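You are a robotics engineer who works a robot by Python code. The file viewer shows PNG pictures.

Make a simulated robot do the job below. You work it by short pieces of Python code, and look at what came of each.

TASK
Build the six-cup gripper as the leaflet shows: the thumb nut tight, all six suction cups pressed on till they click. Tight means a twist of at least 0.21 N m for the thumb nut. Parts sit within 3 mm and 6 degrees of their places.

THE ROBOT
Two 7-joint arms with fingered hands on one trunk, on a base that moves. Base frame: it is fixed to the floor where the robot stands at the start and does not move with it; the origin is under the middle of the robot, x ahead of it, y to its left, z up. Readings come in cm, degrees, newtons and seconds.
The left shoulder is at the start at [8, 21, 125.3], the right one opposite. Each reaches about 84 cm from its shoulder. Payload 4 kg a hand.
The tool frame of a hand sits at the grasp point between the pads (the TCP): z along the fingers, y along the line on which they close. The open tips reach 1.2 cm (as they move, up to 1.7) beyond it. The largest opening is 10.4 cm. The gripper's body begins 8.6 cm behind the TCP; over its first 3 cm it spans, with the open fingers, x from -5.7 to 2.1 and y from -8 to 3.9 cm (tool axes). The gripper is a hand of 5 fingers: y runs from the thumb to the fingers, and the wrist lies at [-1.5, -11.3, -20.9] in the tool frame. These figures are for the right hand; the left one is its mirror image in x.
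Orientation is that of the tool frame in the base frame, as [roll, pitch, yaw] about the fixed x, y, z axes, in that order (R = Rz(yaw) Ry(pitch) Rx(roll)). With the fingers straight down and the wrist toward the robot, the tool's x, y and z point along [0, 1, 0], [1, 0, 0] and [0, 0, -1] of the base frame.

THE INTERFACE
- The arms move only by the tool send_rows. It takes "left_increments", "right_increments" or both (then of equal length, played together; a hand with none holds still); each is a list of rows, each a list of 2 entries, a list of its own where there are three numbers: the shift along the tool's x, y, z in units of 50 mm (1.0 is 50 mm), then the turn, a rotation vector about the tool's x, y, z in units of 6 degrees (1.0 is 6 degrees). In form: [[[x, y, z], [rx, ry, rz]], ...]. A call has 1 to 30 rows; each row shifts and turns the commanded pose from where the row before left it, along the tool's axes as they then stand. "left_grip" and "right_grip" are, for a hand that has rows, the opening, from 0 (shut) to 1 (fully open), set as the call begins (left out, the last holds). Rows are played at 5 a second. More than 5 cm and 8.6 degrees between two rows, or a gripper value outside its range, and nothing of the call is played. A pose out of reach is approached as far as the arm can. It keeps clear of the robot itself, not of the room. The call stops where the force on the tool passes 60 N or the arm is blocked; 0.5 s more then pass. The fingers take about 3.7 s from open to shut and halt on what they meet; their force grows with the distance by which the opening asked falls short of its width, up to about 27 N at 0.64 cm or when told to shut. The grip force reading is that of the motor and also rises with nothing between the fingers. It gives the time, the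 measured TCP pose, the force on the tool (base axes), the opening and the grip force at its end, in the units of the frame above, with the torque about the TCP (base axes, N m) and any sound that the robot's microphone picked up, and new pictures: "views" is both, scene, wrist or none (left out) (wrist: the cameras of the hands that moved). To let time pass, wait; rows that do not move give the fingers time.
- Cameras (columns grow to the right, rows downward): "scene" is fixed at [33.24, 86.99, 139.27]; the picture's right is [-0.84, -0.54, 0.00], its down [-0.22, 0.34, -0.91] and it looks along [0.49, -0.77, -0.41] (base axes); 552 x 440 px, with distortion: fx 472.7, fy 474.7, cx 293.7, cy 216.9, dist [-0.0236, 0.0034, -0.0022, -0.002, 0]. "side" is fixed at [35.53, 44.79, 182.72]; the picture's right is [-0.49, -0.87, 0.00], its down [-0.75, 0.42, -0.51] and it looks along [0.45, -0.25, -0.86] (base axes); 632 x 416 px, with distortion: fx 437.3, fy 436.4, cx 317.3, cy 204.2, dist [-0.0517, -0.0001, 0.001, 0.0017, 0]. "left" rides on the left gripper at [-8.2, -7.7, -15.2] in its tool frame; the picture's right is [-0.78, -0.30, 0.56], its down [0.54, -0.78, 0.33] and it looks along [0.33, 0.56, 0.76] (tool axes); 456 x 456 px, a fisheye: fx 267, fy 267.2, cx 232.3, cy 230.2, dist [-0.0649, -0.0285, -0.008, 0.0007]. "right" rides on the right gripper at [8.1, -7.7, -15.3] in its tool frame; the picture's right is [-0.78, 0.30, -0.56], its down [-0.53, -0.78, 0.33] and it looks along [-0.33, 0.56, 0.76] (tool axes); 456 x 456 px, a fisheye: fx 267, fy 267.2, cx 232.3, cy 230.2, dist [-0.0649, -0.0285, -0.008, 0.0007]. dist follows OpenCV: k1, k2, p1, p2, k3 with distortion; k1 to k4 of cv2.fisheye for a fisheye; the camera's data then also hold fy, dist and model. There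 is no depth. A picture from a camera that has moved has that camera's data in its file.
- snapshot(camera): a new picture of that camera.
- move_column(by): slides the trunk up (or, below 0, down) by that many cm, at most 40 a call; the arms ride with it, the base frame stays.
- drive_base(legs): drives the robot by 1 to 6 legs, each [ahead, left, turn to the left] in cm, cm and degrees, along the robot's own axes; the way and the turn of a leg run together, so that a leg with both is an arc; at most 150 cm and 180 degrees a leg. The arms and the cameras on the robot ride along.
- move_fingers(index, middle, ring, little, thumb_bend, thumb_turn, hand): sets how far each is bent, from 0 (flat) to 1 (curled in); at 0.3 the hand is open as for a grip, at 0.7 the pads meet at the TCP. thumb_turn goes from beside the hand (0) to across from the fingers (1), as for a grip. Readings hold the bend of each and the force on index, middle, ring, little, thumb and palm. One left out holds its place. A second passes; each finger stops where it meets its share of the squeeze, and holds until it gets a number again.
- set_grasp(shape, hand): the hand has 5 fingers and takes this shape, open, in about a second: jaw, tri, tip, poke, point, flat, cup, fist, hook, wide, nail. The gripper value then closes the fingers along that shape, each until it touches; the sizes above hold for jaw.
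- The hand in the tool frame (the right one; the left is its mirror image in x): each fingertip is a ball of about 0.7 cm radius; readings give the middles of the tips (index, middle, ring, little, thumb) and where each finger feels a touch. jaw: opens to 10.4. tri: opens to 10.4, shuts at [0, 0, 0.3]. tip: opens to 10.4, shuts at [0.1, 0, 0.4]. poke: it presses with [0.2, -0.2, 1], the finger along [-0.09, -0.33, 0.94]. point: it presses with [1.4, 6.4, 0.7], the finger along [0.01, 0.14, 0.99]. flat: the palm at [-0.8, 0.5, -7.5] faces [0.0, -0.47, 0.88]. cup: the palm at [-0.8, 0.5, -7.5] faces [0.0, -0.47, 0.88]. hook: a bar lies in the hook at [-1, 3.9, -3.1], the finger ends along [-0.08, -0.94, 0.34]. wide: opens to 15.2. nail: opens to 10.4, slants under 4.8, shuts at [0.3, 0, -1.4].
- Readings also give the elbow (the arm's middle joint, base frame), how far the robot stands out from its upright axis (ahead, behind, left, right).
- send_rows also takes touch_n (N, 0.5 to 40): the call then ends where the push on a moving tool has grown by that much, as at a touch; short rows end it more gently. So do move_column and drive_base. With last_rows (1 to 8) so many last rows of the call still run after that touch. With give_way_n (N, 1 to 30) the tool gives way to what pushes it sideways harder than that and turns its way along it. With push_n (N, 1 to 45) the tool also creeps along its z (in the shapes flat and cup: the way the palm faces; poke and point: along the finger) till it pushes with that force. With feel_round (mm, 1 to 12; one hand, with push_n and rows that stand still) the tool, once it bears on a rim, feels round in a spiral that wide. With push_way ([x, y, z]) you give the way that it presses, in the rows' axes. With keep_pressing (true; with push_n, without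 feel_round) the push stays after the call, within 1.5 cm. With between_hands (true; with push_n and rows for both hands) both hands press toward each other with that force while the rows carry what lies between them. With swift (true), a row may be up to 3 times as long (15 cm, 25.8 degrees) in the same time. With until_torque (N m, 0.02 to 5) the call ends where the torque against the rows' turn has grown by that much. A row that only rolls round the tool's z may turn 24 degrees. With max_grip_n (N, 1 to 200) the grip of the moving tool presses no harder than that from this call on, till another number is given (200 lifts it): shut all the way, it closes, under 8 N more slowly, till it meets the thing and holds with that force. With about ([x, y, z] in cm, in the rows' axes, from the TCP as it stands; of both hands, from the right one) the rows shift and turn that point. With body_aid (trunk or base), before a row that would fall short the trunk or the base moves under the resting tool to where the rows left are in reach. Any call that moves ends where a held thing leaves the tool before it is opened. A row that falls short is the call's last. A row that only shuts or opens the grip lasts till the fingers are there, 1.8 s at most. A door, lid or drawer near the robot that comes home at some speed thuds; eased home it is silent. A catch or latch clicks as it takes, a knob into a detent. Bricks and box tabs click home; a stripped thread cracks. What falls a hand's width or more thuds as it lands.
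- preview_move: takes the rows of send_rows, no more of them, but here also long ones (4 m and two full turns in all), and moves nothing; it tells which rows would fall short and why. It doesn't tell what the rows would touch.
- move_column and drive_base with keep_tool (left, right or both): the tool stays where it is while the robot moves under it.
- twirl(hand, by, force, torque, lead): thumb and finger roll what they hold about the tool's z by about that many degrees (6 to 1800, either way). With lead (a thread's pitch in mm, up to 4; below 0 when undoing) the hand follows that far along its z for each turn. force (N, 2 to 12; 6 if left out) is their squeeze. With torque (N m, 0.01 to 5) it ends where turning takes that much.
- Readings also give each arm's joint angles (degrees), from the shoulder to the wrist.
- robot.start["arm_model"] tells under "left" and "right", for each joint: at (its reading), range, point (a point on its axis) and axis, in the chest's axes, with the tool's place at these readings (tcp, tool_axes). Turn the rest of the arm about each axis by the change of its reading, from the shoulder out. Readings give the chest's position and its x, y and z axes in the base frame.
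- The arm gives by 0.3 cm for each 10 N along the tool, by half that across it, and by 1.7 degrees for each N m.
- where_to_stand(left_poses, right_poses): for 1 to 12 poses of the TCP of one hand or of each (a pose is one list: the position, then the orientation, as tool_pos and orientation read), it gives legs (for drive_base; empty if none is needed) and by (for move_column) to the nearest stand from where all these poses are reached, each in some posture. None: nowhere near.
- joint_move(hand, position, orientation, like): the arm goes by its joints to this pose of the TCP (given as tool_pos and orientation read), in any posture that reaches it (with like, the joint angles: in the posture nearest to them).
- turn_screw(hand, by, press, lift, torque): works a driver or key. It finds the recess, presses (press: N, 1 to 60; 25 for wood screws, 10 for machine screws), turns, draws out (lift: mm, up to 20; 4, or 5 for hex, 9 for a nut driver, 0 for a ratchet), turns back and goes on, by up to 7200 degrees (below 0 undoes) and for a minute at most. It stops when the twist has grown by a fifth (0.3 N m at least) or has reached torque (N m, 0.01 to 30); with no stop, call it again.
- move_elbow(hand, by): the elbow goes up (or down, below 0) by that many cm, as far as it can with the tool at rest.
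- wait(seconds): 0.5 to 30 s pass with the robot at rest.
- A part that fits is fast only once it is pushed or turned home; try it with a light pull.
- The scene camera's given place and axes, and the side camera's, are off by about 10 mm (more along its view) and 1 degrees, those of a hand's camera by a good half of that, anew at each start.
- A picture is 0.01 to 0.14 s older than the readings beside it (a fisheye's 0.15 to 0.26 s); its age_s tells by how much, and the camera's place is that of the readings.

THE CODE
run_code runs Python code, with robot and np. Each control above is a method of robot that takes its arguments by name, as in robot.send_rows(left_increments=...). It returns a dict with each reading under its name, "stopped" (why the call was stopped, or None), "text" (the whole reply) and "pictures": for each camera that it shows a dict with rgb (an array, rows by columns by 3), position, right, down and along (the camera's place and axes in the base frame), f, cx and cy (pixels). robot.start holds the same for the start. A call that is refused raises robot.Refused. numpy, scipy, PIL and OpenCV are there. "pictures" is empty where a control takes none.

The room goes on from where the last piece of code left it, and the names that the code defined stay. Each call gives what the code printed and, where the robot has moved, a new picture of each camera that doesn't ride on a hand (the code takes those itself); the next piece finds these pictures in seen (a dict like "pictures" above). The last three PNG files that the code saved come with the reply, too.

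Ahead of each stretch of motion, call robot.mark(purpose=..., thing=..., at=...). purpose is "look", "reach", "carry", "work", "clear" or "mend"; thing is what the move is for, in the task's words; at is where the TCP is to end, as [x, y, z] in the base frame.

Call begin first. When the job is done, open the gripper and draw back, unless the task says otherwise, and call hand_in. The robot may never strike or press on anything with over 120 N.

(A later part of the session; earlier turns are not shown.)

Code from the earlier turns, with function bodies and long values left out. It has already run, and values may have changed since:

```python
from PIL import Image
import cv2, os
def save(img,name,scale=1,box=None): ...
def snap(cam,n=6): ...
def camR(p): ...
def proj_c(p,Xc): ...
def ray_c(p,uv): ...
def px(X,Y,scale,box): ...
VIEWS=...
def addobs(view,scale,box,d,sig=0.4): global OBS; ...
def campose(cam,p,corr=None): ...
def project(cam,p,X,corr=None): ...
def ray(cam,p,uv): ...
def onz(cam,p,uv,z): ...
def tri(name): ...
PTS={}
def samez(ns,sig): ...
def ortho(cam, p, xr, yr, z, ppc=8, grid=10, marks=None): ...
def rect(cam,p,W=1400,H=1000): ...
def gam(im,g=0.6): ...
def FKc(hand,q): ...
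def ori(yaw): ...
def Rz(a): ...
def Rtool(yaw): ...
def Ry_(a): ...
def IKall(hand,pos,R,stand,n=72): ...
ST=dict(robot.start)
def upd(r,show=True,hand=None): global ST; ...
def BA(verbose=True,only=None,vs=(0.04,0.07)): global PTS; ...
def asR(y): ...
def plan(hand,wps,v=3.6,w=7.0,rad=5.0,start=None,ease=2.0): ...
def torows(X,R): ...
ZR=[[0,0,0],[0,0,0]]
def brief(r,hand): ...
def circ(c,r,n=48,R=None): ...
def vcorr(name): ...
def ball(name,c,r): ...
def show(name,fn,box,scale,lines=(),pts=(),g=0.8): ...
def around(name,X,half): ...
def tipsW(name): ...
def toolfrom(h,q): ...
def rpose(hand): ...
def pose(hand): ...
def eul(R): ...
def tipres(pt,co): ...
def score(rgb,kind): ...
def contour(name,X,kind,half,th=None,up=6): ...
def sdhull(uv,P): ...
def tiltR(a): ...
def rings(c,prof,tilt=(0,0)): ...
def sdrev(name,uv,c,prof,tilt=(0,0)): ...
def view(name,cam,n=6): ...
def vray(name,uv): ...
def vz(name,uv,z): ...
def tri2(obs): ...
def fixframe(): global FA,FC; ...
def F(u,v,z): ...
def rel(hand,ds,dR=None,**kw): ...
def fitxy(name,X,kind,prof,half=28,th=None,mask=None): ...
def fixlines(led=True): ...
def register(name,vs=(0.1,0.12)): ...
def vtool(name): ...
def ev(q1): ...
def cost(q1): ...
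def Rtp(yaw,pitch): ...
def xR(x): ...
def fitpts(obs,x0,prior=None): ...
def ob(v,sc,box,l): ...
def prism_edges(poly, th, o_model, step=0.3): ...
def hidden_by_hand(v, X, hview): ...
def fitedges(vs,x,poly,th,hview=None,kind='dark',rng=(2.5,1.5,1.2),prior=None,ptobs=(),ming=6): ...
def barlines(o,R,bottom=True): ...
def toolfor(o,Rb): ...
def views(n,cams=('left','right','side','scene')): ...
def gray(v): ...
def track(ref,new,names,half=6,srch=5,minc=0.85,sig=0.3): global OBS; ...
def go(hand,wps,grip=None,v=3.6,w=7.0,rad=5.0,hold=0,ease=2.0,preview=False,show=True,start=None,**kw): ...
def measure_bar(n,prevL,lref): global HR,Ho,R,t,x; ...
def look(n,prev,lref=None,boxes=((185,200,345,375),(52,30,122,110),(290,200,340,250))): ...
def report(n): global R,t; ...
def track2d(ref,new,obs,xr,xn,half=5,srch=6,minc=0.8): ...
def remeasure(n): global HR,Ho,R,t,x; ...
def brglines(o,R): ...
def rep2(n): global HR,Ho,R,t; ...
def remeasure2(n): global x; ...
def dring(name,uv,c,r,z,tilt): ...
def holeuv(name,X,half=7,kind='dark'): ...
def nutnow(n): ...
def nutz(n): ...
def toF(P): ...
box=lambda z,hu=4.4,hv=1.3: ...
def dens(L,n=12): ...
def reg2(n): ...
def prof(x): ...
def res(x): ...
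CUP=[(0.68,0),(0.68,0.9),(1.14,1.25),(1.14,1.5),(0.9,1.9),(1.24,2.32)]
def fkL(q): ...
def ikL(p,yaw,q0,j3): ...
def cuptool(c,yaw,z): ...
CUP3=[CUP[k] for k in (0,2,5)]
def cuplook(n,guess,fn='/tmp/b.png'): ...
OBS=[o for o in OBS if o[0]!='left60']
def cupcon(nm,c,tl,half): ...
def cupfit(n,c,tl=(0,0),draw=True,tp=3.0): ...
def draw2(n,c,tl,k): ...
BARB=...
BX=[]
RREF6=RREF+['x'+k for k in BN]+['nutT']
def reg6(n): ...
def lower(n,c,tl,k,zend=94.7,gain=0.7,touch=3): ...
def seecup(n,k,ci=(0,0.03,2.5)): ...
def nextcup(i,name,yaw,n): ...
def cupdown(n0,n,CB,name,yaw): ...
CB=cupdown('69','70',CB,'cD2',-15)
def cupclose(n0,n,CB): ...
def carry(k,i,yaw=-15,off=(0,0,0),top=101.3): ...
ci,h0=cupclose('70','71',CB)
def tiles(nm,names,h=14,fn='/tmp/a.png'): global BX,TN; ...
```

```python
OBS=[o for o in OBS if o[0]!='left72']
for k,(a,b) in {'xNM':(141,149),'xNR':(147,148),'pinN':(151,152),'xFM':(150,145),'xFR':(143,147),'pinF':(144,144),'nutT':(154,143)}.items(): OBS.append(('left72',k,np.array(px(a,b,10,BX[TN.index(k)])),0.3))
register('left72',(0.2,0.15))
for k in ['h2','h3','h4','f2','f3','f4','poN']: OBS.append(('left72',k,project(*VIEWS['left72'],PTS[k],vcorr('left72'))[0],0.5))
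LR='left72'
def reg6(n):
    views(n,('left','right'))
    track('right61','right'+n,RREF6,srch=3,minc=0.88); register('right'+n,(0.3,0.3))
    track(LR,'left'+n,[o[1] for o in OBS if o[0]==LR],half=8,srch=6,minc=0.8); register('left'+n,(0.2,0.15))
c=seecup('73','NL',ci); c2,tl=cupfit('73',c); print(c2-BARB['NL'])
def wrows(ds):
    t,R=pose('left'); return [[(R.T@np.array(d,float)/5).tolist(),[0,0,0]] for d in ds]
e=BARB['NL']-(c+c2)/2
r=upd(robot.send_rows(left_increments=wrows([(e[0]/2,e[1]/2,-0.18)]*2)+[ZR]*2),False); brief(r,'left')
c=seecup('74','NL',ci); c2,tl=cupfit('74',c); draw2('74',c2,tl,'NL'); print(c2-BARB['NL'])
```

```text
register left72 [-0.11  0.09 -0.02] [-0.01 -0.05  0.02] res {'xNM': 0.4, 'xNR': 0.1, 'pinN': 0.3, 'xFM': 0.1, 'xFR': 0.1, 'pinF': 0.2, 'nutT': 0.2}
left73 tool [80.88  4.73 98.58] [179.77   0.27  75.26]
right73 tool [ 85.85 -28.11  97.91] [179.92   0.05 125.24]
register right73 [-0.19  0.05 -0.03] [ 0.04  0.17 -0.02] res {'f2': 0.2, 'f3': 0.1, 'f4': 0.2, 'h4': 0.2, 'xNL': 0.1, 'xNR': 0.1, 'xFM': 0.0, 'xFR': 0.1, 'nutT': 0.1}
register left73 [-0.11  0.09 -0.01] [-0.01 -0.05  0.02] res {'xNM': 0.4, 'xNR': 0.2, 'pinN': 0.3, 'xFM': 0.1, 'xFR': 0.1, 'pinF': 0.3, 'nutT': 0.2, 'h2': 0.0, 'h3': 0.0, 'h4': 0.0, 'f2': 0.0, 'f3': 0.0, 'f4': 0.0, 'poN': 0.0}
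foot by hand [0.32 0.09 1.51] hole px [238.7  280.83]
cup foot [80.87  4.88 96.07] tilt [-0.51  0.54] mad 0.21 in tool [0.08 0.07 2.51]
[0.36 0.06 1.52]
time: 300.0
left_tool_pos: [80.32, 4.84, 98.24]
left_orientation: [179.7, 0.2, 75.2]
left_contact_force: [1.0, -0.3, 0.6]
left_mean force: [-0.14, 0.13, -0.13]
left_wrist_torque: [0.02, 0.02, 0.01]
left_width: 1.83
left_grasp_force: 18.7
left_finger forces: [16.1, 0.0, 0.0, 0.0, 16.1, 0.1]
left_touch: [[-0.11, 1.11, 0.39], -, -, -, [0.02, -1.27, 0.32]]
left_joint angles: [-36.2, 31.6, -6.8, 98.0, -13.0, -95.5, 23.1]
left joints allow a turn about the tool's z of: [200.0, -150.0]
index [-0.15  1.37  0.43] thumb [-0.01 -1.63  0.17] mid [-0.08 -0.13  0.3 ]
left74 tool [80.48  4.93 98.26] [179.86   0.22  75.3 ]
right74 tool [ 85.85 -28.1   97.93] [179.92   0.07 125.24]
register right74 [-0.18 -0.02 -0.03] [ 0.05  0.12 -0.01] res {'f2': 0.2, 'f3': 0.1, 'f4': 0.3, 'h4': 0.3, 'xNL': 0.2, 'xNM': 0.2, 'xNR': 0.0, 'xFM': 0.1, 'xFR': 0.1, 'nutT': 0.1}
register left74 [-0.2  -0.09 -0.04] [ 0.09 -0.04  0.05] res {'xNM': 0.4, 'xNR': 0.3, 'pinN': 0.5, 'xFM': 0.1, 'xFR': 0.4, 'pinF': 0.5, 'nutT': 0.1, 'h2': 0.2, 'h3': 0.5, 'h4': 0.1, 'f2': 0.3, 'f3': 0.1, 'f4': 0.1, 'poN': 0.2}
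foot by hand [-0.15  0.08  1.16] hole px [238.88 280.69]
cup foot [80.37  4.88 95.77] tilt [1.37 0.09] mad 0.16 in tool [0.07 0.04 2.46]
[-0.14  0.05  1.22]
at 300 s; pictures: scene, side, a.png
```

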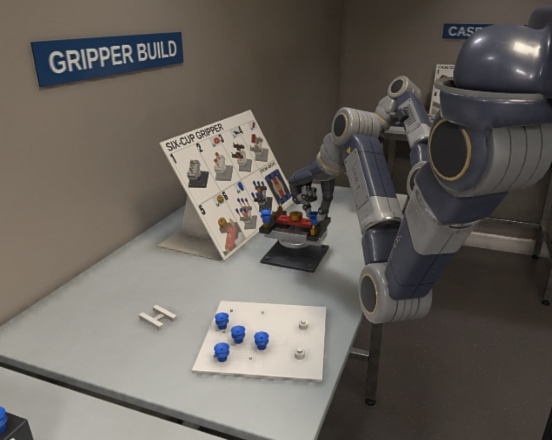

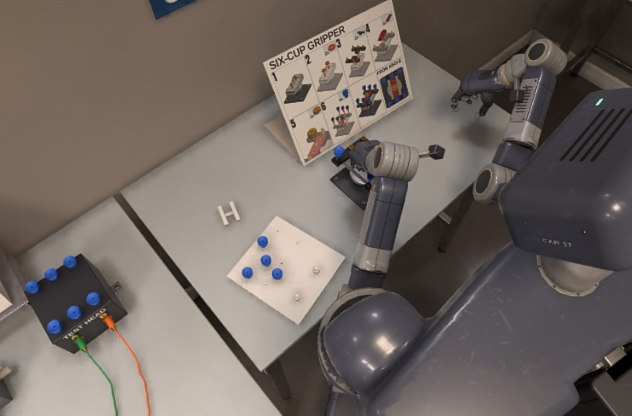

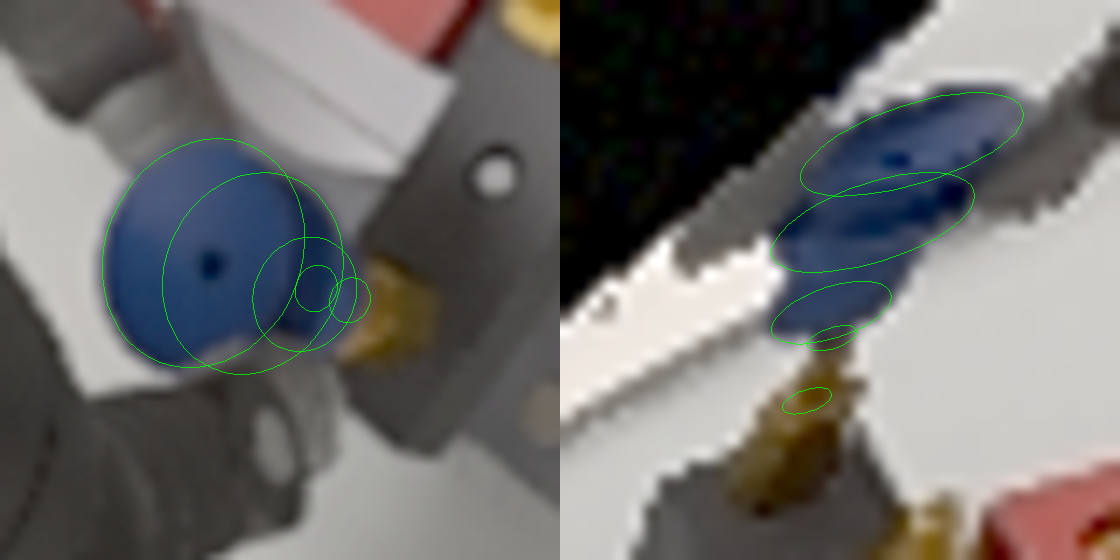

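```python
def slideon(k,n,ci,c,c2,tol=0.09):
    for j in range(3):
        m=(c+c2)/2; e=BARB[k]-m; gap=m[2]-BARB[k][2]-0.87
        if np.hypot(*e[:2])<tol: break
        dz=-max(0.03,min(0.4,gap-0.2) if np.hypot(*e[:2])<0.2 else min(0.4,gap-0.3))
        upd(robot.send_rows(left_increments=wrows([(e[0]*0.85,e[1]*0.85,dz)])+[ZR]*2),False)
        nn=n+'abc'[j]; c=seecup(nn,k,ci); c2,tl=cupfit(nn,c); print('>>',c2-BARB[k])
    m=(c+c2)/2; e=BARB[k]-m
    if np.hypot(*e[:2])>0.14: print('not centred',e); return
    N=int(np.ceil((m[2]-BARB[k][2]+0.25)/0.2))
    r=upd(robot.send_rows(left_increments=wrows([(e[0]*0.6,e[1]*0.6,-0.1)]+[(0,0,-0.2)]*N),touch_n=4),False); brief(r,'left')
    c=seecup(n+'z',k,ci); c2,tl=cupfit(n+'z',c); draw2(n+'z',c2,tl,k); print('>>',c2-BARB[k]); return c2-BARB[k]
d=slideon('NL','75',ci,c,c2)
```

```text
left75a tool [80.56  4.72 98.08] [179.9    0.23  75.25]
right75a tool [ 85.85 -28.11  97.92] [179.92   0.06 125.24]
register right75a [-0.19  0.01 -0.05] [ 0.05  0.18 -0.01] res {'f2': 0.2, 'f3': 0.0, 'f4': 0.3, 'h4': 0.3, 'xNM': 0.2, 'xNR': 0.1, 'xFM': 0.0, 'xFR': 0.1, 'nutT': 0.1}
register left75a [-0.14 -0.    0.07] [ 0.08 -0.08  0.04] res {'xNM': 0.4, 'xNR': 0.3, 'pinN': 0.3, 'xFM': 0.1, 'xFR': 0.3, 'pinF': 0.2, 'nutT': 0.3, 'h2': 0.9, 'h3': 0.5, 'h4': 0.1, 'f2': 0.2, 'f3': 0.1, 'f4': 0.1, 'poN': 0.1}
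foot by hand [-0.01 -0.03  1.1 ] hole px [238.85 280.78]
cup foot [80.5   4.71 95.73] tilt [0.04 0.32] mad 0.2 in tool [0.01 0.04 2.43]
>> [-0.02 -0.11  1.18]
time: 302.4
left_tool_pos: [80.69, 4.81, 97.81]
left_orientation: [179.7, 0.2, 75.2]
left_contact_force: [0.4, 0.5, 0.3]
left_wrist_torque: [-0.02, -0.03, 0.02]
left_width: 1.83
left_grasp_force: 17.7
left_finger forces: [16.1, 0.1, 0.2, 0.0, 16.2, 0.0]
left_touch: [[-0.07, 1.12, 0.46], -, -, -, [-0.05, -1.3, 0.33]]
left_joint angles: [-36.2, 31.3, -6.9, 97.3, -13.1, -94.6, 23.4]
left joints allow a turn about the tool's z of: [200.0, -150.0]
stopped in row 5 (left hand): the force on the tool changed by as much as was asked; the commanded pose now lies on the row's line, as far along as the tool got
index [-0.15  1.37  0.43] thumb [-0.22 -1.75  0.28] mid [-0.18 -0.19  0.35]
left75z tool [80.61  4.76 97.81] [179.85   0.25  75.36]
right75z tool [ 85.85 -28.1   97.93] [179.92   0.07 125.25]
register right75z [-0.13  0.02 -0.1 ] [ 0.02  0.14 -0.  ] res {'f2': 0.2, 'f3': 0.1, 'f4': 0.2, 'h4': 0.2, 'xNR': 0.1, 'xFM': 0.1, 'xFR': 0.1, 'nutT': 0.0}
register left75z [-0.14 -0.05 -0.01] [ 0.08 -0.02  0.04] res {'xNM': 0.4, 'xNR': 0.3, 'pinN': 0.5, 'xFM': 0.3, 'xFR': 0.5, 'pinF': 0.2, 'nutT': 0.0, 'h3': 0.3, 'h4': 0.1, 'f2': 0.2, 'f3': 0.1, 'f4': 0.2, 'poN': 0.2}
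foot by hand [ 0.04 -0.05  0.75] hole px [239.46 280.36]
cup foot [80.63  4.67 95.26] tilt [-0.13 -0.94] mad 0.25 in tool [0.01 0.13 2.55]
>> [ 0.12 -0.16  0.71]
at 302 s; pictures: scene, side, a.png
```

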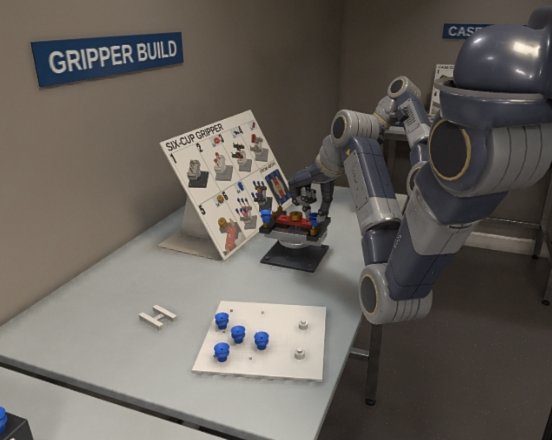

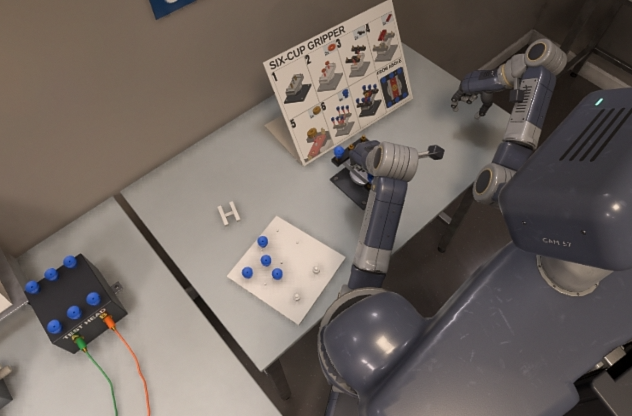

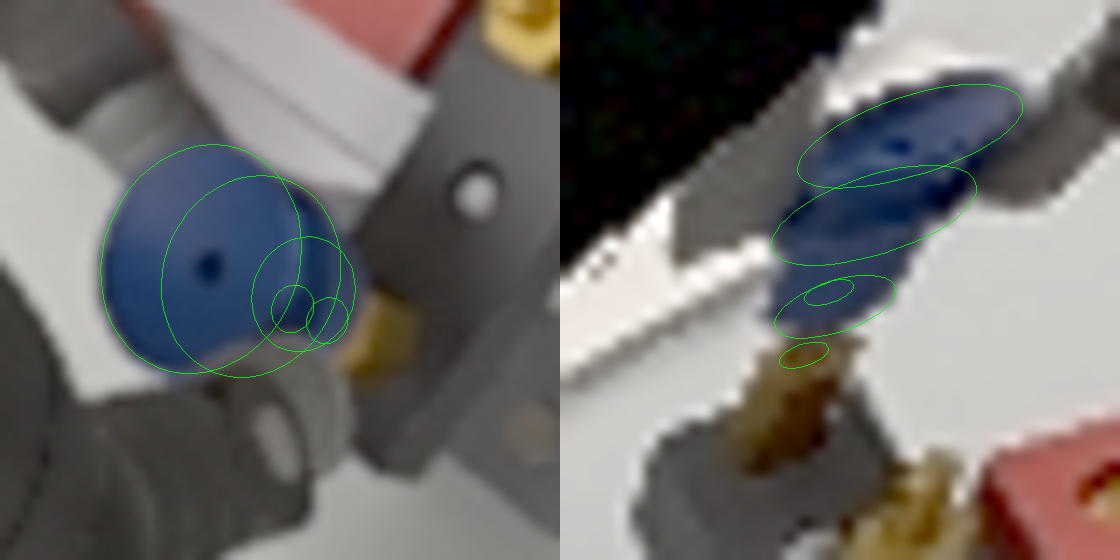

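```python
r=upd(robot.send_rows(left_increments=wrows([(-0.03,0.08,0.1),(-0.04,0.1,0)]+[(0,0,-0.17)]*7),touch_n=4),False); brief(r,'left')
ci=np.array([0.02,0.05,2.5])
c=seecup('76','NL',ci); c2,tl=cupfit('76',c); draw2('76',c2,tl,'NL'); print('>>',c2-BARB['NL'])
```

```text
time: 304.1
left_tool_pos: [80.58, 4.88, 97.8]
left_orientation: [179.7, 0.2, 75.2]
left_contact_force: [-0.5, -0.8, 1.2]
left_wrist_torque: [0.01, 0.01, 0.0]
left_width: 1.83
left_grasp_force: 18.6
left_finger forces: [16.6, 0.1, 0.0, 0.1, 16.5, 0.1]
left_touch: [[-0.11, 1.1, 0.38], -, -, -, [0.01, -1.37, 0.27]]
left_joint angles: [-36.1, 31.0, -6.8, 97.7, -13.0, -94.7, 23.2]
left joints allow a turn about the tool's z of: [200.0, -150.0]
stopped in row 6 (left hand): the force on the tool changed by as much as was asked; the commanded pose now lies on the row's line, as far along as the tool got
index [-0.15  1.37  0.43] thumb [-0.17 -1.76  0.32] mid [-0.16 -0.19  0.38]
left76 tool [80.58  4.95 97.85] [179.8    0.17  75.33]
right76 tool [ 85.84 -28.11  97.93] [179.92   0.06 125.25]
register right76 [-0.18  0.01 -0.09] [0.03 0.18 0.03] res {'f2': 0.2, 'f3': 0.1, 'f4': 0.2, 'h4': 0.1, 'xNR': 0.1, 'xFM': 0.1, 'xFR': 0.1, 'nutT': 0.1}
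register left76 [-0.2  -0.11 -0.01] [ 0.02 -0.    0.03] res {'xNM': 0.4, 'xNR': 0.2, 'pinN': 0.7, 'xFM': 0.2, 'xFR': 0.5, 'pinF': 0.6, 'nutT': 0.1, 'h3': 0.9, 'h4': 0.1, 'f2': 0.4, 'f3': 0.2, 'f4': 0.2, 'poN': 0.2}
foot by hand [-0.07  0.01  0.79] hole px [239.3  280.84]
cup foot [80.49  4.82 95.27] tilt [-0.82  0.95] mad 0.23 in tool [0.01 0.1  2.57]
>> [-0.02 -0.01  0.72]
at 304 s; pictures: scene, side, a.png
```

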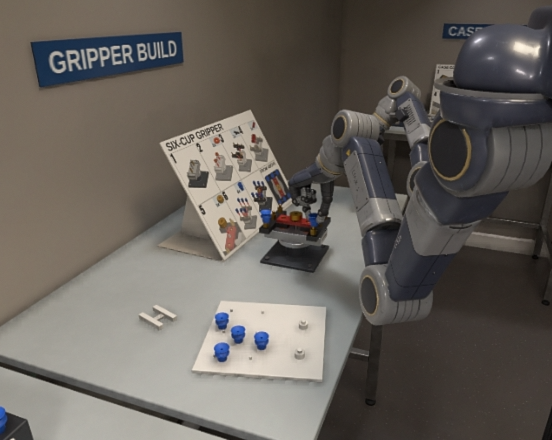

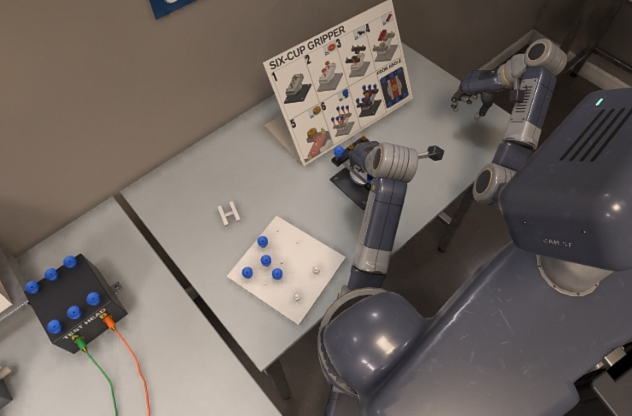

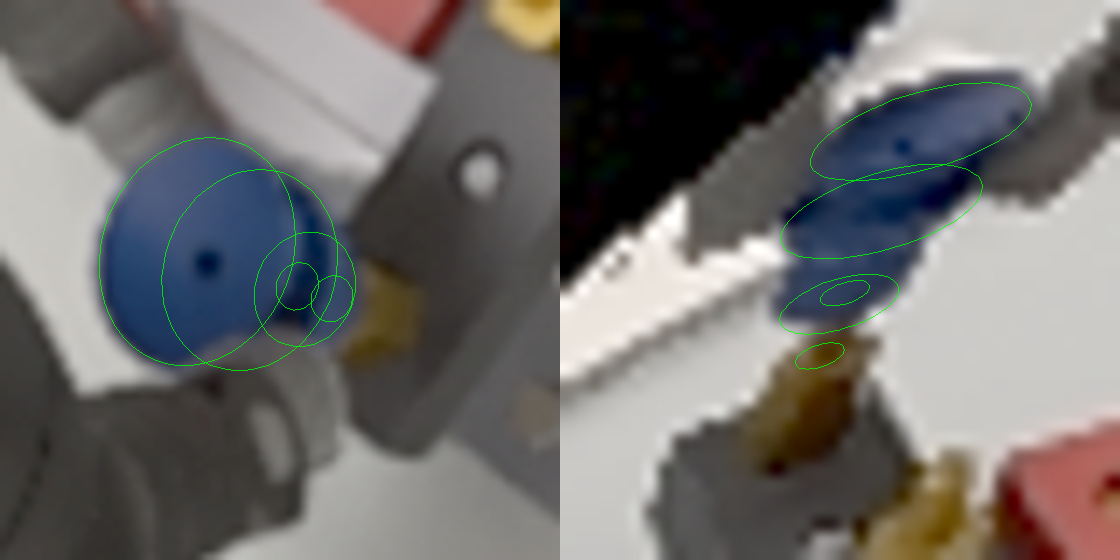

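```python
def darkspot(nm,u0,rad=2.0,sx=1.0,sy=0.6):
    G=VIEWS[nm][1]['rgb'].astype(np.float32)@np.array([.45,.45,.1],np.float32); up=8
    x0,y0=int(u0[0])-9,int(u0[1])-9; S=cv2.resize(G[max(y0,0):y0+19,x0:x0+19],None,fx=up,fy=up,interpolation=cv2.INTER_CUBIC); y0=max(y0,0)
    D=cv2.GaussianBlur(S,(0,0),sx*0.5*up,sigmaY=sy*0.5*up)-cv2.GaussianBlur(S,(0,0),sx*1.6*up,sigmaY=sy*1.2*up)
    Y,X_=np.mgrid[:S.shape[0],:S.shape[1]]; U=(X_+.5)/up-.5+x0; V=(Y+.5)/up-.5+y0
    D[((U-u0[0])/1.3)**2+(V-u0[1])**2>rad**2]=1e9; i=np.unravel_index(D.argmin(),D.shape); return np.array([U[i],V[i]]),D[i]
def holetri(n,k,ci=(0,0.03,0.5)):
    t,R=vtool('left'+n); g=t+R@np.array(ci); a=holeuv('left'+n,g,5)
    g=np.ravel(vz('left'+n,a[None],g[2])); b,dd=darkspot('right'+n,project(*VIEWS['right'+n],g,vcorr('right'+n))[0])
    Hh=tri2([('left'+n,a,2),('right'+n,b,1)]); print(n,'hole-barb',Hh-BARB[k],'in tool',R.T@(Hh-t),'contrast',round(float(dd),1)); return Hh
for n in ['62','63','64','65','66','67']: holetri(n,'FL',(-0.1,0.03,0.3))
for n in ['73','74','75a','75z','76']: holetri(n,'NL',(0.05,0.03,0.45))
W=Image.new('RGB',(1200,400))
for i,n in enumerate(['75a','75z','76']): W.paste(show('right'+n,None,around('right'+n,BARB['NL']+[0,0,0.8],10),20,g=0.55,lines=rings(BARB['NL'],[(0.68,0.85),(0.68,1.7),(0.68,-1.2)])),(400*i,0))
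W.save('/tmp/a.png')
```

```text
res [0.22, 0.45]
62 hole-barb [-0.13 -0.09  2.92] in tool [-0.08 -0.12  0.27] contrast -8.1
res [0.17, 0.35]
63 hole-barb [-0.13 -0.22  2.84] in tool [-0.13 -0.03  0.26] contrast -8.3
res [0.51, 1.06]
64 hole-barb [0.12 0.01 2.45] in tool [0.03 0.1  0.68] contrast -9.0
res [0.15, 0.31]
65 hole-barb [-0.14 -0.02  3.14] in tool [-0.25 -0.09  0.16] contrast -4.9
res [0.2, 0.4]
66 hole-barb [-0.01  0.1   2.18] in tool [-0.28 -0.03  0.2 ] contrast -7.8
res [0.56, 1.14]
67 hole-barb [0.26 0.27 1.49] in tool [0.01 0.15 0.67] contrast -8.7
res [0.2, 0.49]
73 hole-barb [0.26 0.1  3.63] in tool [ 0.08 -0.02  0.39] contrast -8.5
res [0.07, 0.17]
74 hole-barb [-0.21  0.07  3.27] in tool [ 0.07 -0.02  0.41] contrast -10.8
res [0.18, 0.43]
75a hole-barb [-0.07 -0.04  3.22] in tool [ 0.07 -0.02  0.39] contrast -11.8
res [0.16, 0.39]
75z hole-barb [-0.01 -0.11  2.83] in tool [ 0.03 -0.    0.43] contrast -10.4
res [0.3, 0.7]
76 hole-barb [-0.53 -0.14  3.45] in tool [-0.25 -0.34 -0.16] contrast -9.3
at 304 s; pictures: a.png
```

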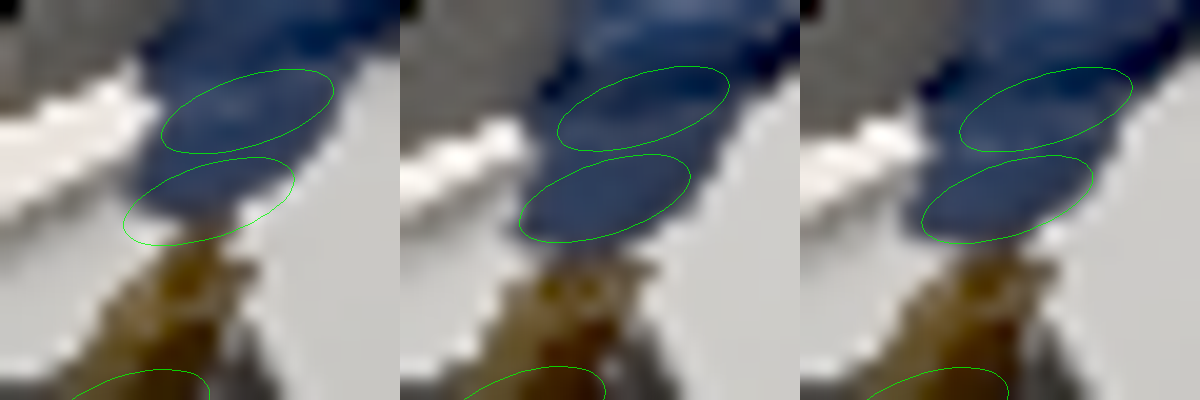

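```python
robot.mark(purpose='work',thing='suction cup 2',at=cuptool(BARB['NL'],-15,97.0).round(1).tolist())
r=upd(robot.send_rows(left_increments=wrows([(0.05,0.015,0)]*3)+[ZR]*3,push_n=2),False); brief(r,'left')
ci=np.array([0.03,0.0,2.4])
c=seecup('77','NL',ci); holetri('77','NL',(0.03,0,0.42))
```

```text
time: 305.6
left_tool_pos: [80.67, 4.9, 97.63]
left_orientation: [179.7, 0.2, 75.2]
left_contact_force: [-0.4, 0.4, 0.0]
left_mean force: [-0.32, 0.05, 0.86]
left_wrist_torque: [0.03, -0.01, 0.01]
left_width: 1.87
left_grasp_force: 18.1
left_finger forces: [16.8, 0.0, 0.0, 0.0, 16.3, 0.0]
left_touch: [[-0.1, 1.06, 0.44], -, -, -, [0.02, -1.27, 0.31]]
left_joint angles: [-36.0, 30.9, -6.8, 97.5, -13.0, -94.4, 23.2]
left joints allow a turn about the tool's z of: [200.0, -150.0]
index [0.01 1.47 0.36] thumb [-0.17 -1.76  0.32] mid [-0.08 -0.15  0.34]
left77 tool [80.72  5.01 97.65] [179.8    0.13  75.38]
right77 tool [ 85.85 -28.11  97.93] [179.92   0.06 125.24]
register right77 [-0.15  0.03 -0.04] [ 0.02  0.13 -0.04] res {'f2': 0.1, 'f3': 0.1, 'f4': 0.3, 'h4': 0.3, 'xNR': 0.1, 'xFM': 0.1, 'xFR': 0.1, 'nutT': 0.1}
register left77 [-0.22 -0.04  0.07] [0.08 0.01 0.08] res {'xNM': 0.5, 'xNR': 0.3, 'pinN': 0.6, 'xFM': 0.2, 'xFR': 0.4, 'pinF': 0.4, 'nutT': 0.1, 'h2': 1.1, 'h3': 1.0, 'h4': 0.2, 'f2': 0.2, 'f3': 0.0, 'f4': 0.2, 'poN': 0.2}
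foot by hand [0.03 0.15 0.77] hole px [239.3  280.85]
res [0.19, 0.46]
77 hole-barb [0.   0.19 2.72] in tool [ 0.06 -0.02  0.44] contrast -10.2
at 306 s; pictures: scene, side, a.png
```

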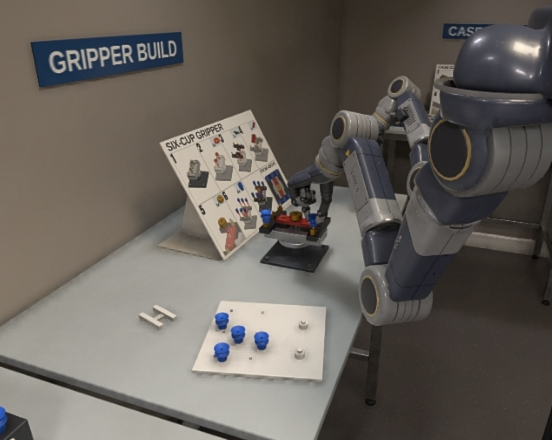

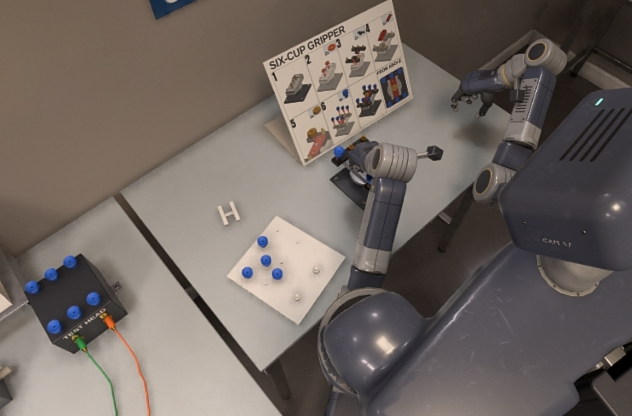

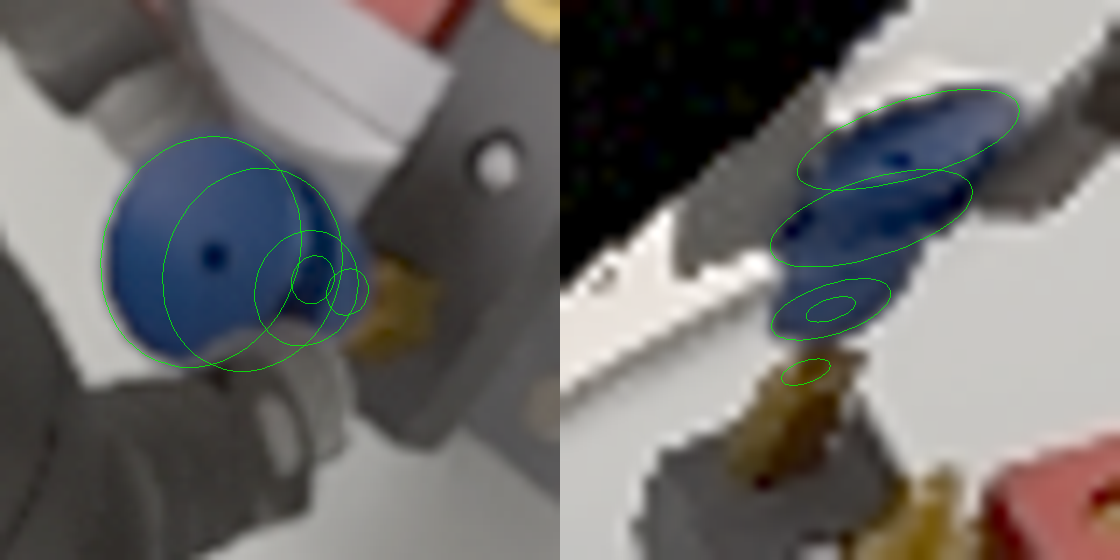

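```python
def press(k,n,ci,depth):
    z0=ST['left_tool_pos'][2]
    r=upd(robot.send_rows(left_increments=[[[0,0,0.2/5],[0,0,0]]]*int(np.ceil((depth+0.3)/0.2)),touch_n=4),False); brief(r,'left')
    c=seecup(n,k,ci)
    if c[2]-BARB[k][2]>0.45: print('not on'); return False
    return home(k,n,ci)
def home(k,n,ci):
    r=upd(robot.send_rows(left_increments=[ZR]*6,push_n=16),False); brief(r,'left')
    if 'heard' not in r['text']: print('no click'); return False
    fz=ST['left_contact_force'][2]; up=(fz+3.5)*0.06
    r=upd(robot.send_rows(left_increments=[[[0,0,-up*w/5],[0,0,0]] for w in (.35,.35,.2,.1)]+[ZR]*2),False); brief(r,'left')
    seecup(n+'h',k,ci); return True
press('NL','78',ci,0.75)
```

```text
time: 307.3
left_tool_pos: [80.7, 4.96, 96.98]
left_orientation: [179.8, 0.2, 75.2]
left_contact_force: [0.0, -0.5, 0.9]
left_wrist_torque: [-0.02, -0.02, -0.01]
left_width: 1.87
left_grasp_force: 18.4
left_finger forces: [17.5, 0.0, 0.0, 0.0, 17.0, 0.1]
left_touch: [[-0.1, 1.12, 0.41], -, -, -, [-0.02, -1.1, 0.17]]
left_joint angles: [-35.9, 30.1, -6.8, 97.2, -13.0, -93.3, 23.4]
left joints allow a turn about the tool's z of: [200.0, -150.0]
stopped in row 6 (left hand): the force on the tool changed by as much as was asked; the commanded pose now lies on the row's line, as far along as the tool got
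index [-0.13  1.5   0.36] thumb [-0.1  -1.74  0.24] mid [-0.12 -0.12  0.3 ]
left78 tool [80.65  5.02 97.11] [179.81   0.34  75.29]
right78 tool [ 85.87 -28.1   97.91] [179.93   0.05 125.25]
register right78 [-0.19  0.01 -0.06] [ 0.04  0.17 -0.  ] res {'f2': 0.2, 'f3': 0.1, 'f4': 0.2, 'h4': 0.1, 'xNR': 0.2, 'xFM': 0.1, 'xFR': 0.1, 'nutT': 0.1}
register left78 [-0.17 -0.14 -0.09] [ 0.01 -0.15  0.11] res {'xNM': 0.6, 'xNR': 0.2, 'pinN': 0.4, 'xFM': 0.7, 'xFR': 0.6, 'pinF': 0.2, 'nutT': 0.2, 'h2': 0.5, 'h3': 0.3, 'h4': 0.3, 'f2': 0.2, 'f3': 0.1, 'f4': 0.4, 'poN': 0.2}
foot by hand [0.01 0.11 0.1 ] hole px [239.08 280.3 ]
time: 308.7
left_tool_pos: [80.7, 4.87, 96.8]
left_orientation: [179.2, 0.4, 75.2]
left_contact_force: [-0.5, 0.8, 15.4]
left_mean force: [-0.43, -0.53, 11.63]
left_wrist_torque: [0.01, 0.05, 0.03]
left_width: 1.96
left_grasp_force: 18.3
left_finger forces: [18.6, 0.0, 0.0, 0.0, 19.5, 0.0]
left_touch: [[-0.18, 1.14, 0.37], -, -, -, [0.04, -1.27, 0.24]]
left_joint angles: [-35.8, 29.5, -6.9, 97.0, -13.0, -92.0, 23.6]
left joints allow a turn about the tool's z of: [200.0, -150.0]
heard: snap
index [-0.13  1.5   0.36] thumb [-0.1  -1.74  0.24] mid [-0.12 -0.12  0.3 ]
time: 310.0
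left_tool_pos: [80.7, 4.85, 96.93]
left_orientation: [179.9, 0.1, 75.2]
left_contact_force: [1.3, -2.9, -2.7]
left_mean force: [1.06, -2.09, -2.65]
left_wrist_torque: [0.0, 0.0, -0.05]
left_width: 1.95
left_grasp_force: 18.0
left_finger forces: [17.5, 0.1, 0.1, 0.1, 15.8, 0.0]
left_touch: [[-0.16, 1.22, 0.42], -, -, -, [-0.06, -1.2, 0.17]]
left_joint angles: [-35.8, 30.1, -6.9, 97.1, -12.9, -93.3, 23.3]
left joints allow a turn about the tool's z of: [200.0, -150.0]
index [-0.13  1.5   0.36] thumb [-0.1  -1.74  0.24] mid [-0.12 -0.12  0.3 ]
left78h tool [80.86  4.83 96.8 ] [-179.97    0.16   75.24]
right78h tool [ 85.82 -28.11  97.9 ] [179.95   0.01 125.19]
register right78h [-0.19 -0.   -0.08] [ 0.09  0.28 -0.01] res {'f2': 0.2, 'f3': 0.1, 'f4': 0.3, 'h4': 0.2, 'xNR': 0.2, 'xFM': 0.1, 'xFR': 0.1, 'nutT': 0.0}
register left78h [-0.38  0.06  0.12] [ 0.13 -0.15 -0.02] res {'xNM': 0.9, 'xNR': 0.5, 'pinN': 0.6, 'xFM': 0.6, 'xFR': 0.4, 'pinF': 0.6, 'nutT': 0.3, 'h2': 0.5, 'h3': 0.6, 'h4': 0.2, 'f2': 0.4, 'f3': 0.2, 'f4': 0.3, 'poN': 0.3}
foot by hand [0.03 0.09 0.01] hole px [239.28 280.57]
at 310 s; pictures: scene, side, a.png
```

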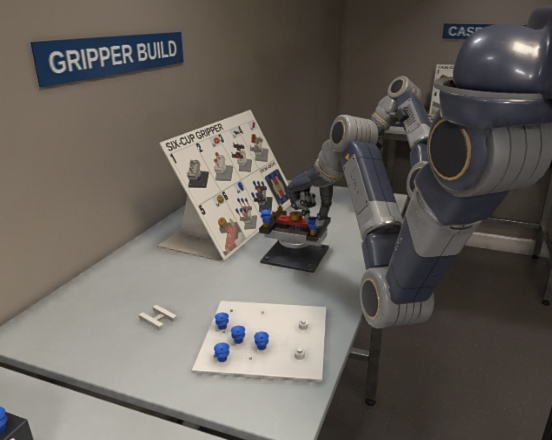

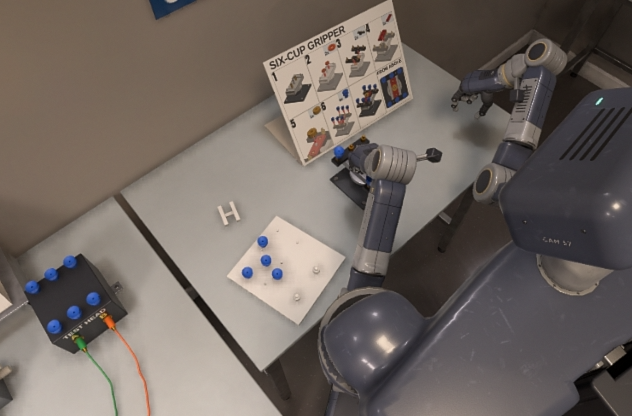

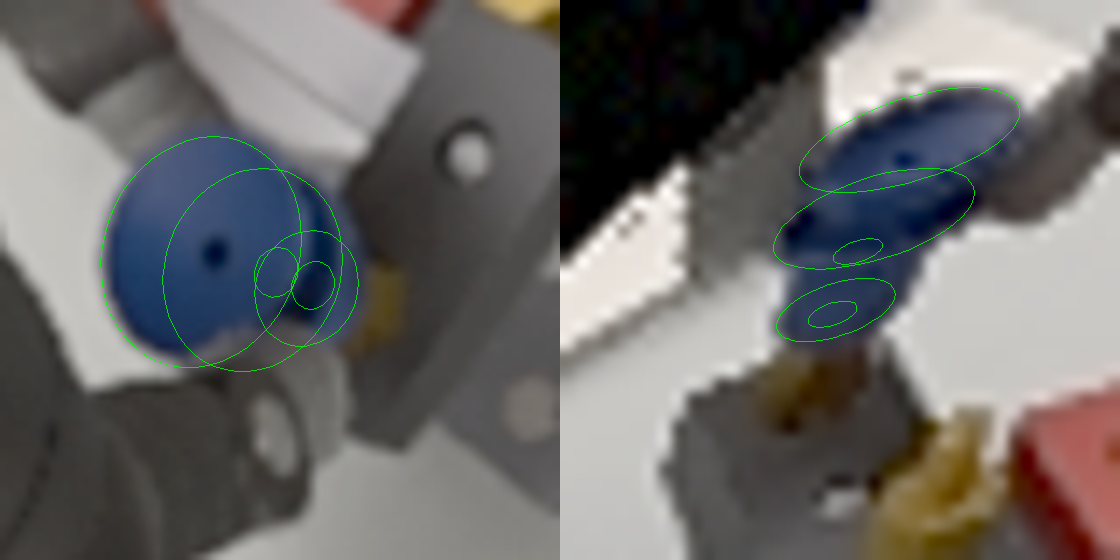

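```python
view('scene79','scene')
for nm in ['cB','cC','cE','cF']: print(nm,fitxy('scene79',np.r_[PTS[nm][:2],85.47],'blue',CUP,half=12)[:2]-PTS[nm][:2])
CB=nextcup(3,'cB',-45,'80')
show('left80','/tmp/a.png',(130,190,370,430),3.6,lines=rings(CB,CUP3),g=0.7)
```

```text
fit [82.55 33.64 -0.22] mad 0.45855968229252275
cB [-0.13  0.06]
fit [77.58 35.17 -0.32] mad 0.5251647935146748
cC [-0.21  0.09]
fit [72.99 34.64 -0.68] mad 0.6649153295780208
cE [-0.41  0.36]
fit [76.9  40.26 -0.32] mad 0.5098201369671418
cF [-0.18  0.08]
width 3.62 [0.0, 0.0, 0.0, 0.0, 0.0, 0.0] None
time: 316.6
left_tool_pos: [82.62, 33.59, 90.31]
left_orientation: [179.8, 0.3, 44.8]
left_contact_force: [0.8, -0.3, 0.4]
left_wrist_torque: [-0.01, -0.01, 0.0]
left_width: 3.62
left_grasp_force: 0.0
left_finger forces: [0.0, 0.0, 0.0, 0.0, 0.2, 0.0]
left_joint angles: [6.3, 20.1, 12.6, 96.4, 29.0, -97.1, -55.5]
left joints allow a turn about the tool's z of: [160.0, -240.0]
index [0.03 2.58 0.4 ] thumb [-0.06 -2.75  0.35] mid [-0.01 -0.08  0.38]
left80 tool [82.79 33.56 90.31] [179.87   0.22  44.79]
fit [82.75 33.44  0.15] mad 0.19526907156159223
cup foot in tool [-0.09  0.05  4.84]
at 317 s; pictures: scene, side, b.png, a.png
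```

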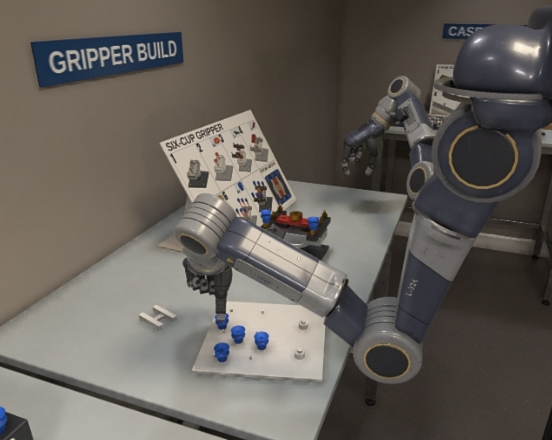

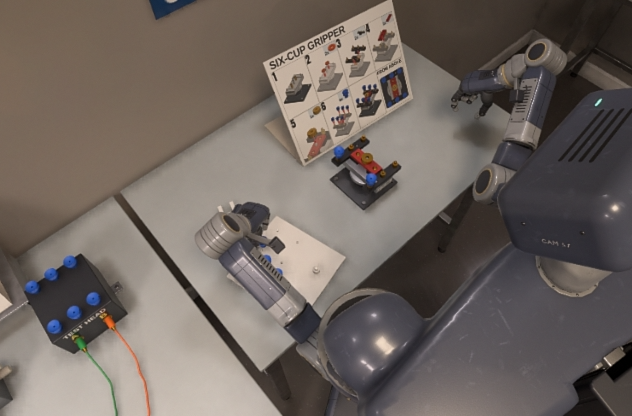

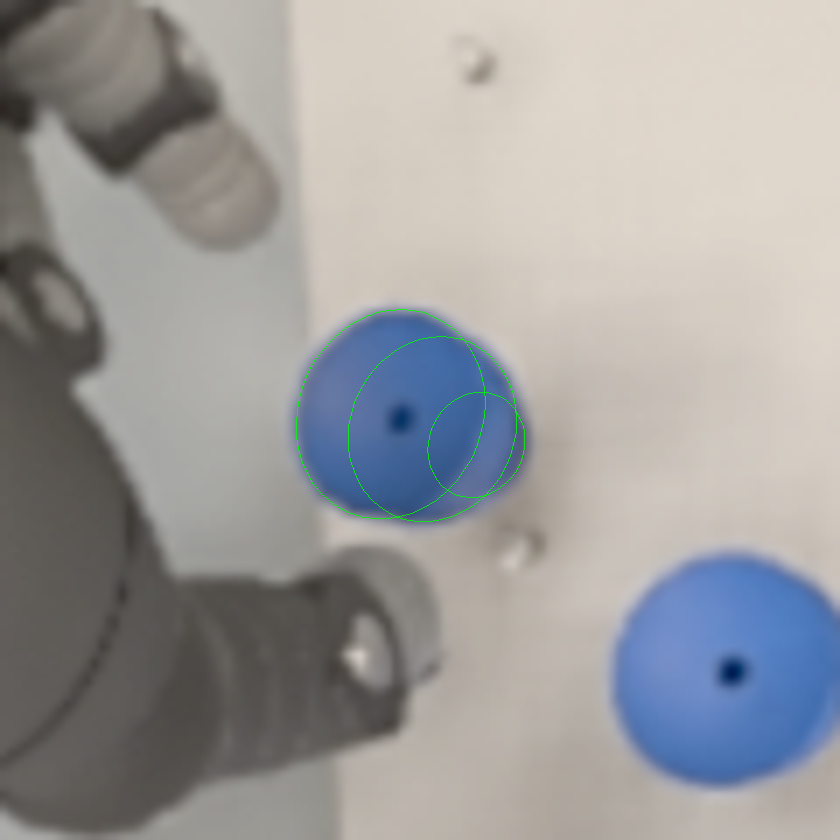

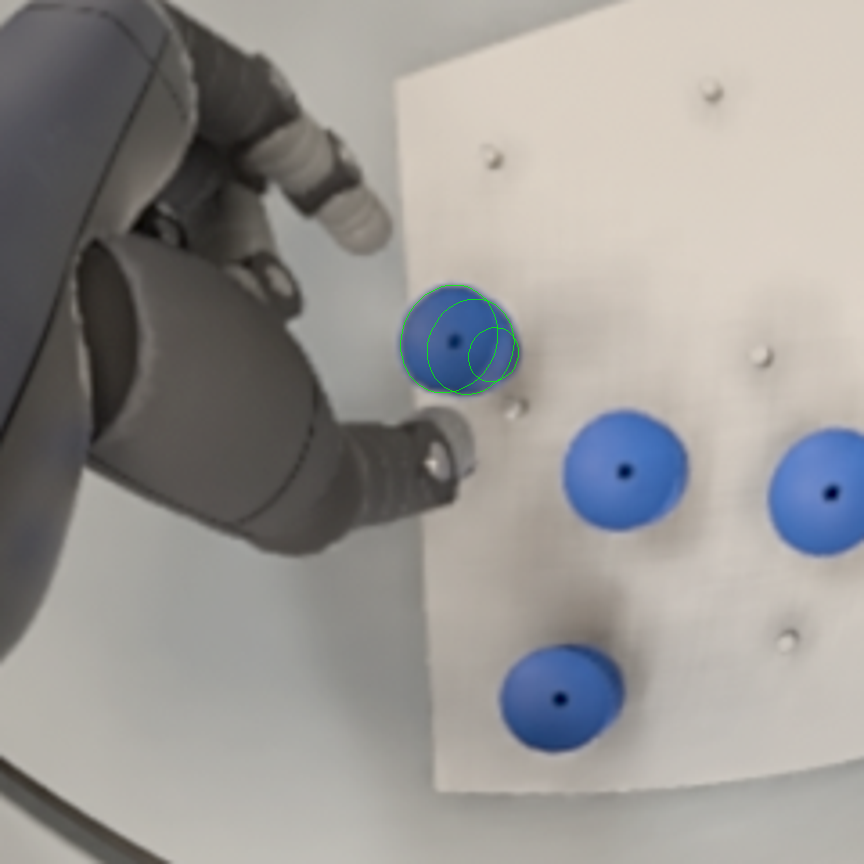

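```python
def holeest(n,k,hz,draw=True):
    reg6(n); t,R=vtool('left'+n); a=holeuv('left'+n,t+R@np.array([ci[0],ci[1],hz]),5)
    o,d=vray('left'+n,a); d=d[0]; h=o+d*((hz-(R.T@(o-t))[2])/(R.T@d)[2])
    Hh=holetri(n,k,R.T@(h-t))
    c=h-[0.01,0.10,1.97]; print('>>> hole px',a,'foot-barb',c-BARB[k])
    if draw: draw2(n,c+[0,0.05,0],(0,0),k)
    return c
CB=cupdown('80','81',CB,'cB',-45)
ci,h0=cupclose('81','82',CB); hz=ci[2]-2.08
if min(ST['left_finger forces'][0],ST['left_finger forces'][4])>8 and abs(ci[0])<0.3:
    r=carry('FM',3,off=(0.1,0.15,0)); LR='left60'
    print('hole px on tray',h0); c=holeest('83','FM',hz)
```

```text
time: 318.1
left_tool_pos: [82.68, 33.33, 87.98]
left_orientation: [-179.9, -0.3, 45.1]
left_contact_force: [-1.1, 0.4, 0.1]
left_wrist_torque: [0.0, -0.01, 0.01]
left_width: 3.62
left_grasp_force: 0.1
left_finger forces: [0.0, 0.1, 0.0, 0.0, 0.1, 0.0]
left_joint angles: [5.7, 17.5, 12.2, 94.7, 28.6, -92.7, -56.7]
left joints allow a turn about the tool's z of: [160.0, -240.0]
index [0.03 2.58 0.4 ] thumb [-0.06 -2.75  0.35] mid [-0.01 -0.08  0.38]
left81 tool [82.75 33.25 87.97] [-179.83   -0.19   45.19]
fit [82.66 33.4  -0.12] mad 0.1852446535898219
cup foot in tool [ 0.03 -0.17  2.51]
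time: 319.5
left_tool_pos: [82.6, 33.6, 87.91]
left_orientation: [-179.9, -0.3, 45.1]
left_contact_force: [0.4, 0.9, 0.0]
left_mean force: [0.02, -0.08, 0.05]
left_wrist_torque: [0.0, 0.0, -0.02]
left_width: 1.86
left_grasp_force: 17.9
left_finger forces: [16.6, 0.0, 0.1, 0.1, 16.6, 0.0]
left_touch: [[-0.04, 1.41, 0.44], -, -, -, [-0.05, -1.07, 0.24]]
left_joint angles: [6.0, 17.5, 12.4, 94.6, 28.7, -92.8, -57.2]
left joints allow a turn about the tool's z of: [160.0, -240.0]
index [-0.07  1.73  0.44] thumb [ 0.01 -1.55  0.32] mid [-0.03  0.09  0.38]
left82 tool [82.77 33.62 88.  ] [-179.86   -0.29   45.14]
fit [83.09 33.49  0.62] mad 0.15278811701710948
cup foot in tool [0.12 0.32 2.53]
time: 323.8
left_tool_pos: [92.38, 3.09, 98.72]
left_orientation: [179.9, -0.2, 74.8]
left_contact_force: [0.0, -0.2, 0.0]
left_mean force: [0.16, -0.13, -0.2]
left_wrist_torque: [-0.03, 0.03, -0.04]
left_width: 1.86
left_grasp_force: 18.1
left_finger forces: [16.5, 0.1, 0.0, 0.0, 16.6, 0.0]
left_touch: [[-0.04, 1.29, 0.44], -, -, -, [0.0, -1.05, 0.32]]
left_joint angles: [-31.5, 47.9, -3.2, 70.6, -9.2, -82.9, 17.4]
left joints allow a turn about the tool's z of: [100.0, -80.0]
index [-0.07  1.73  0.44] thumb [ 0.01 -1.55  0.32] mid [-0.03  0.09  0.38]
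hole px on tray [237.78 277.75]
left83 tool [92.31  3.06 98.66] [179.79   0.    74.96]
right83 tool [ 85.8  -28.07  97.9 ] [179.95   0.02 125.19]
register right83 [-0.14 -0.02 -0.07] [ 0.09  0.18 -0.02] res {'f2': 0.2, 'f3': 0.1, 'f4': 0.3, 'h4': 0.4, 't1': 0.1, 'xNR': 0.2, 'xFM': 0.1, 'xFR': 0.0, 'nutT': 0.1}
register left83 [-0.11 -0.02  0.05] [-0.08 -0.08 -0.04] res {'xNM': 0.6, 'xNR': 0.1, 'xFR': 0.2, 'pinN': 0.5, 'f1': 0.7, 'f4': 1.5, 'pinF': 0.4}
res [0.51, 1.14]
83 hole-barb [-0.09  0.19  3.82] in tool [0.2  0.12 0.35] contrast -8.1
>>> hole px [236.7  280.12] foot-barb [-0.07  0.12  1.75]
at 324 s; pictures: scene, side, b.png, a.png
```

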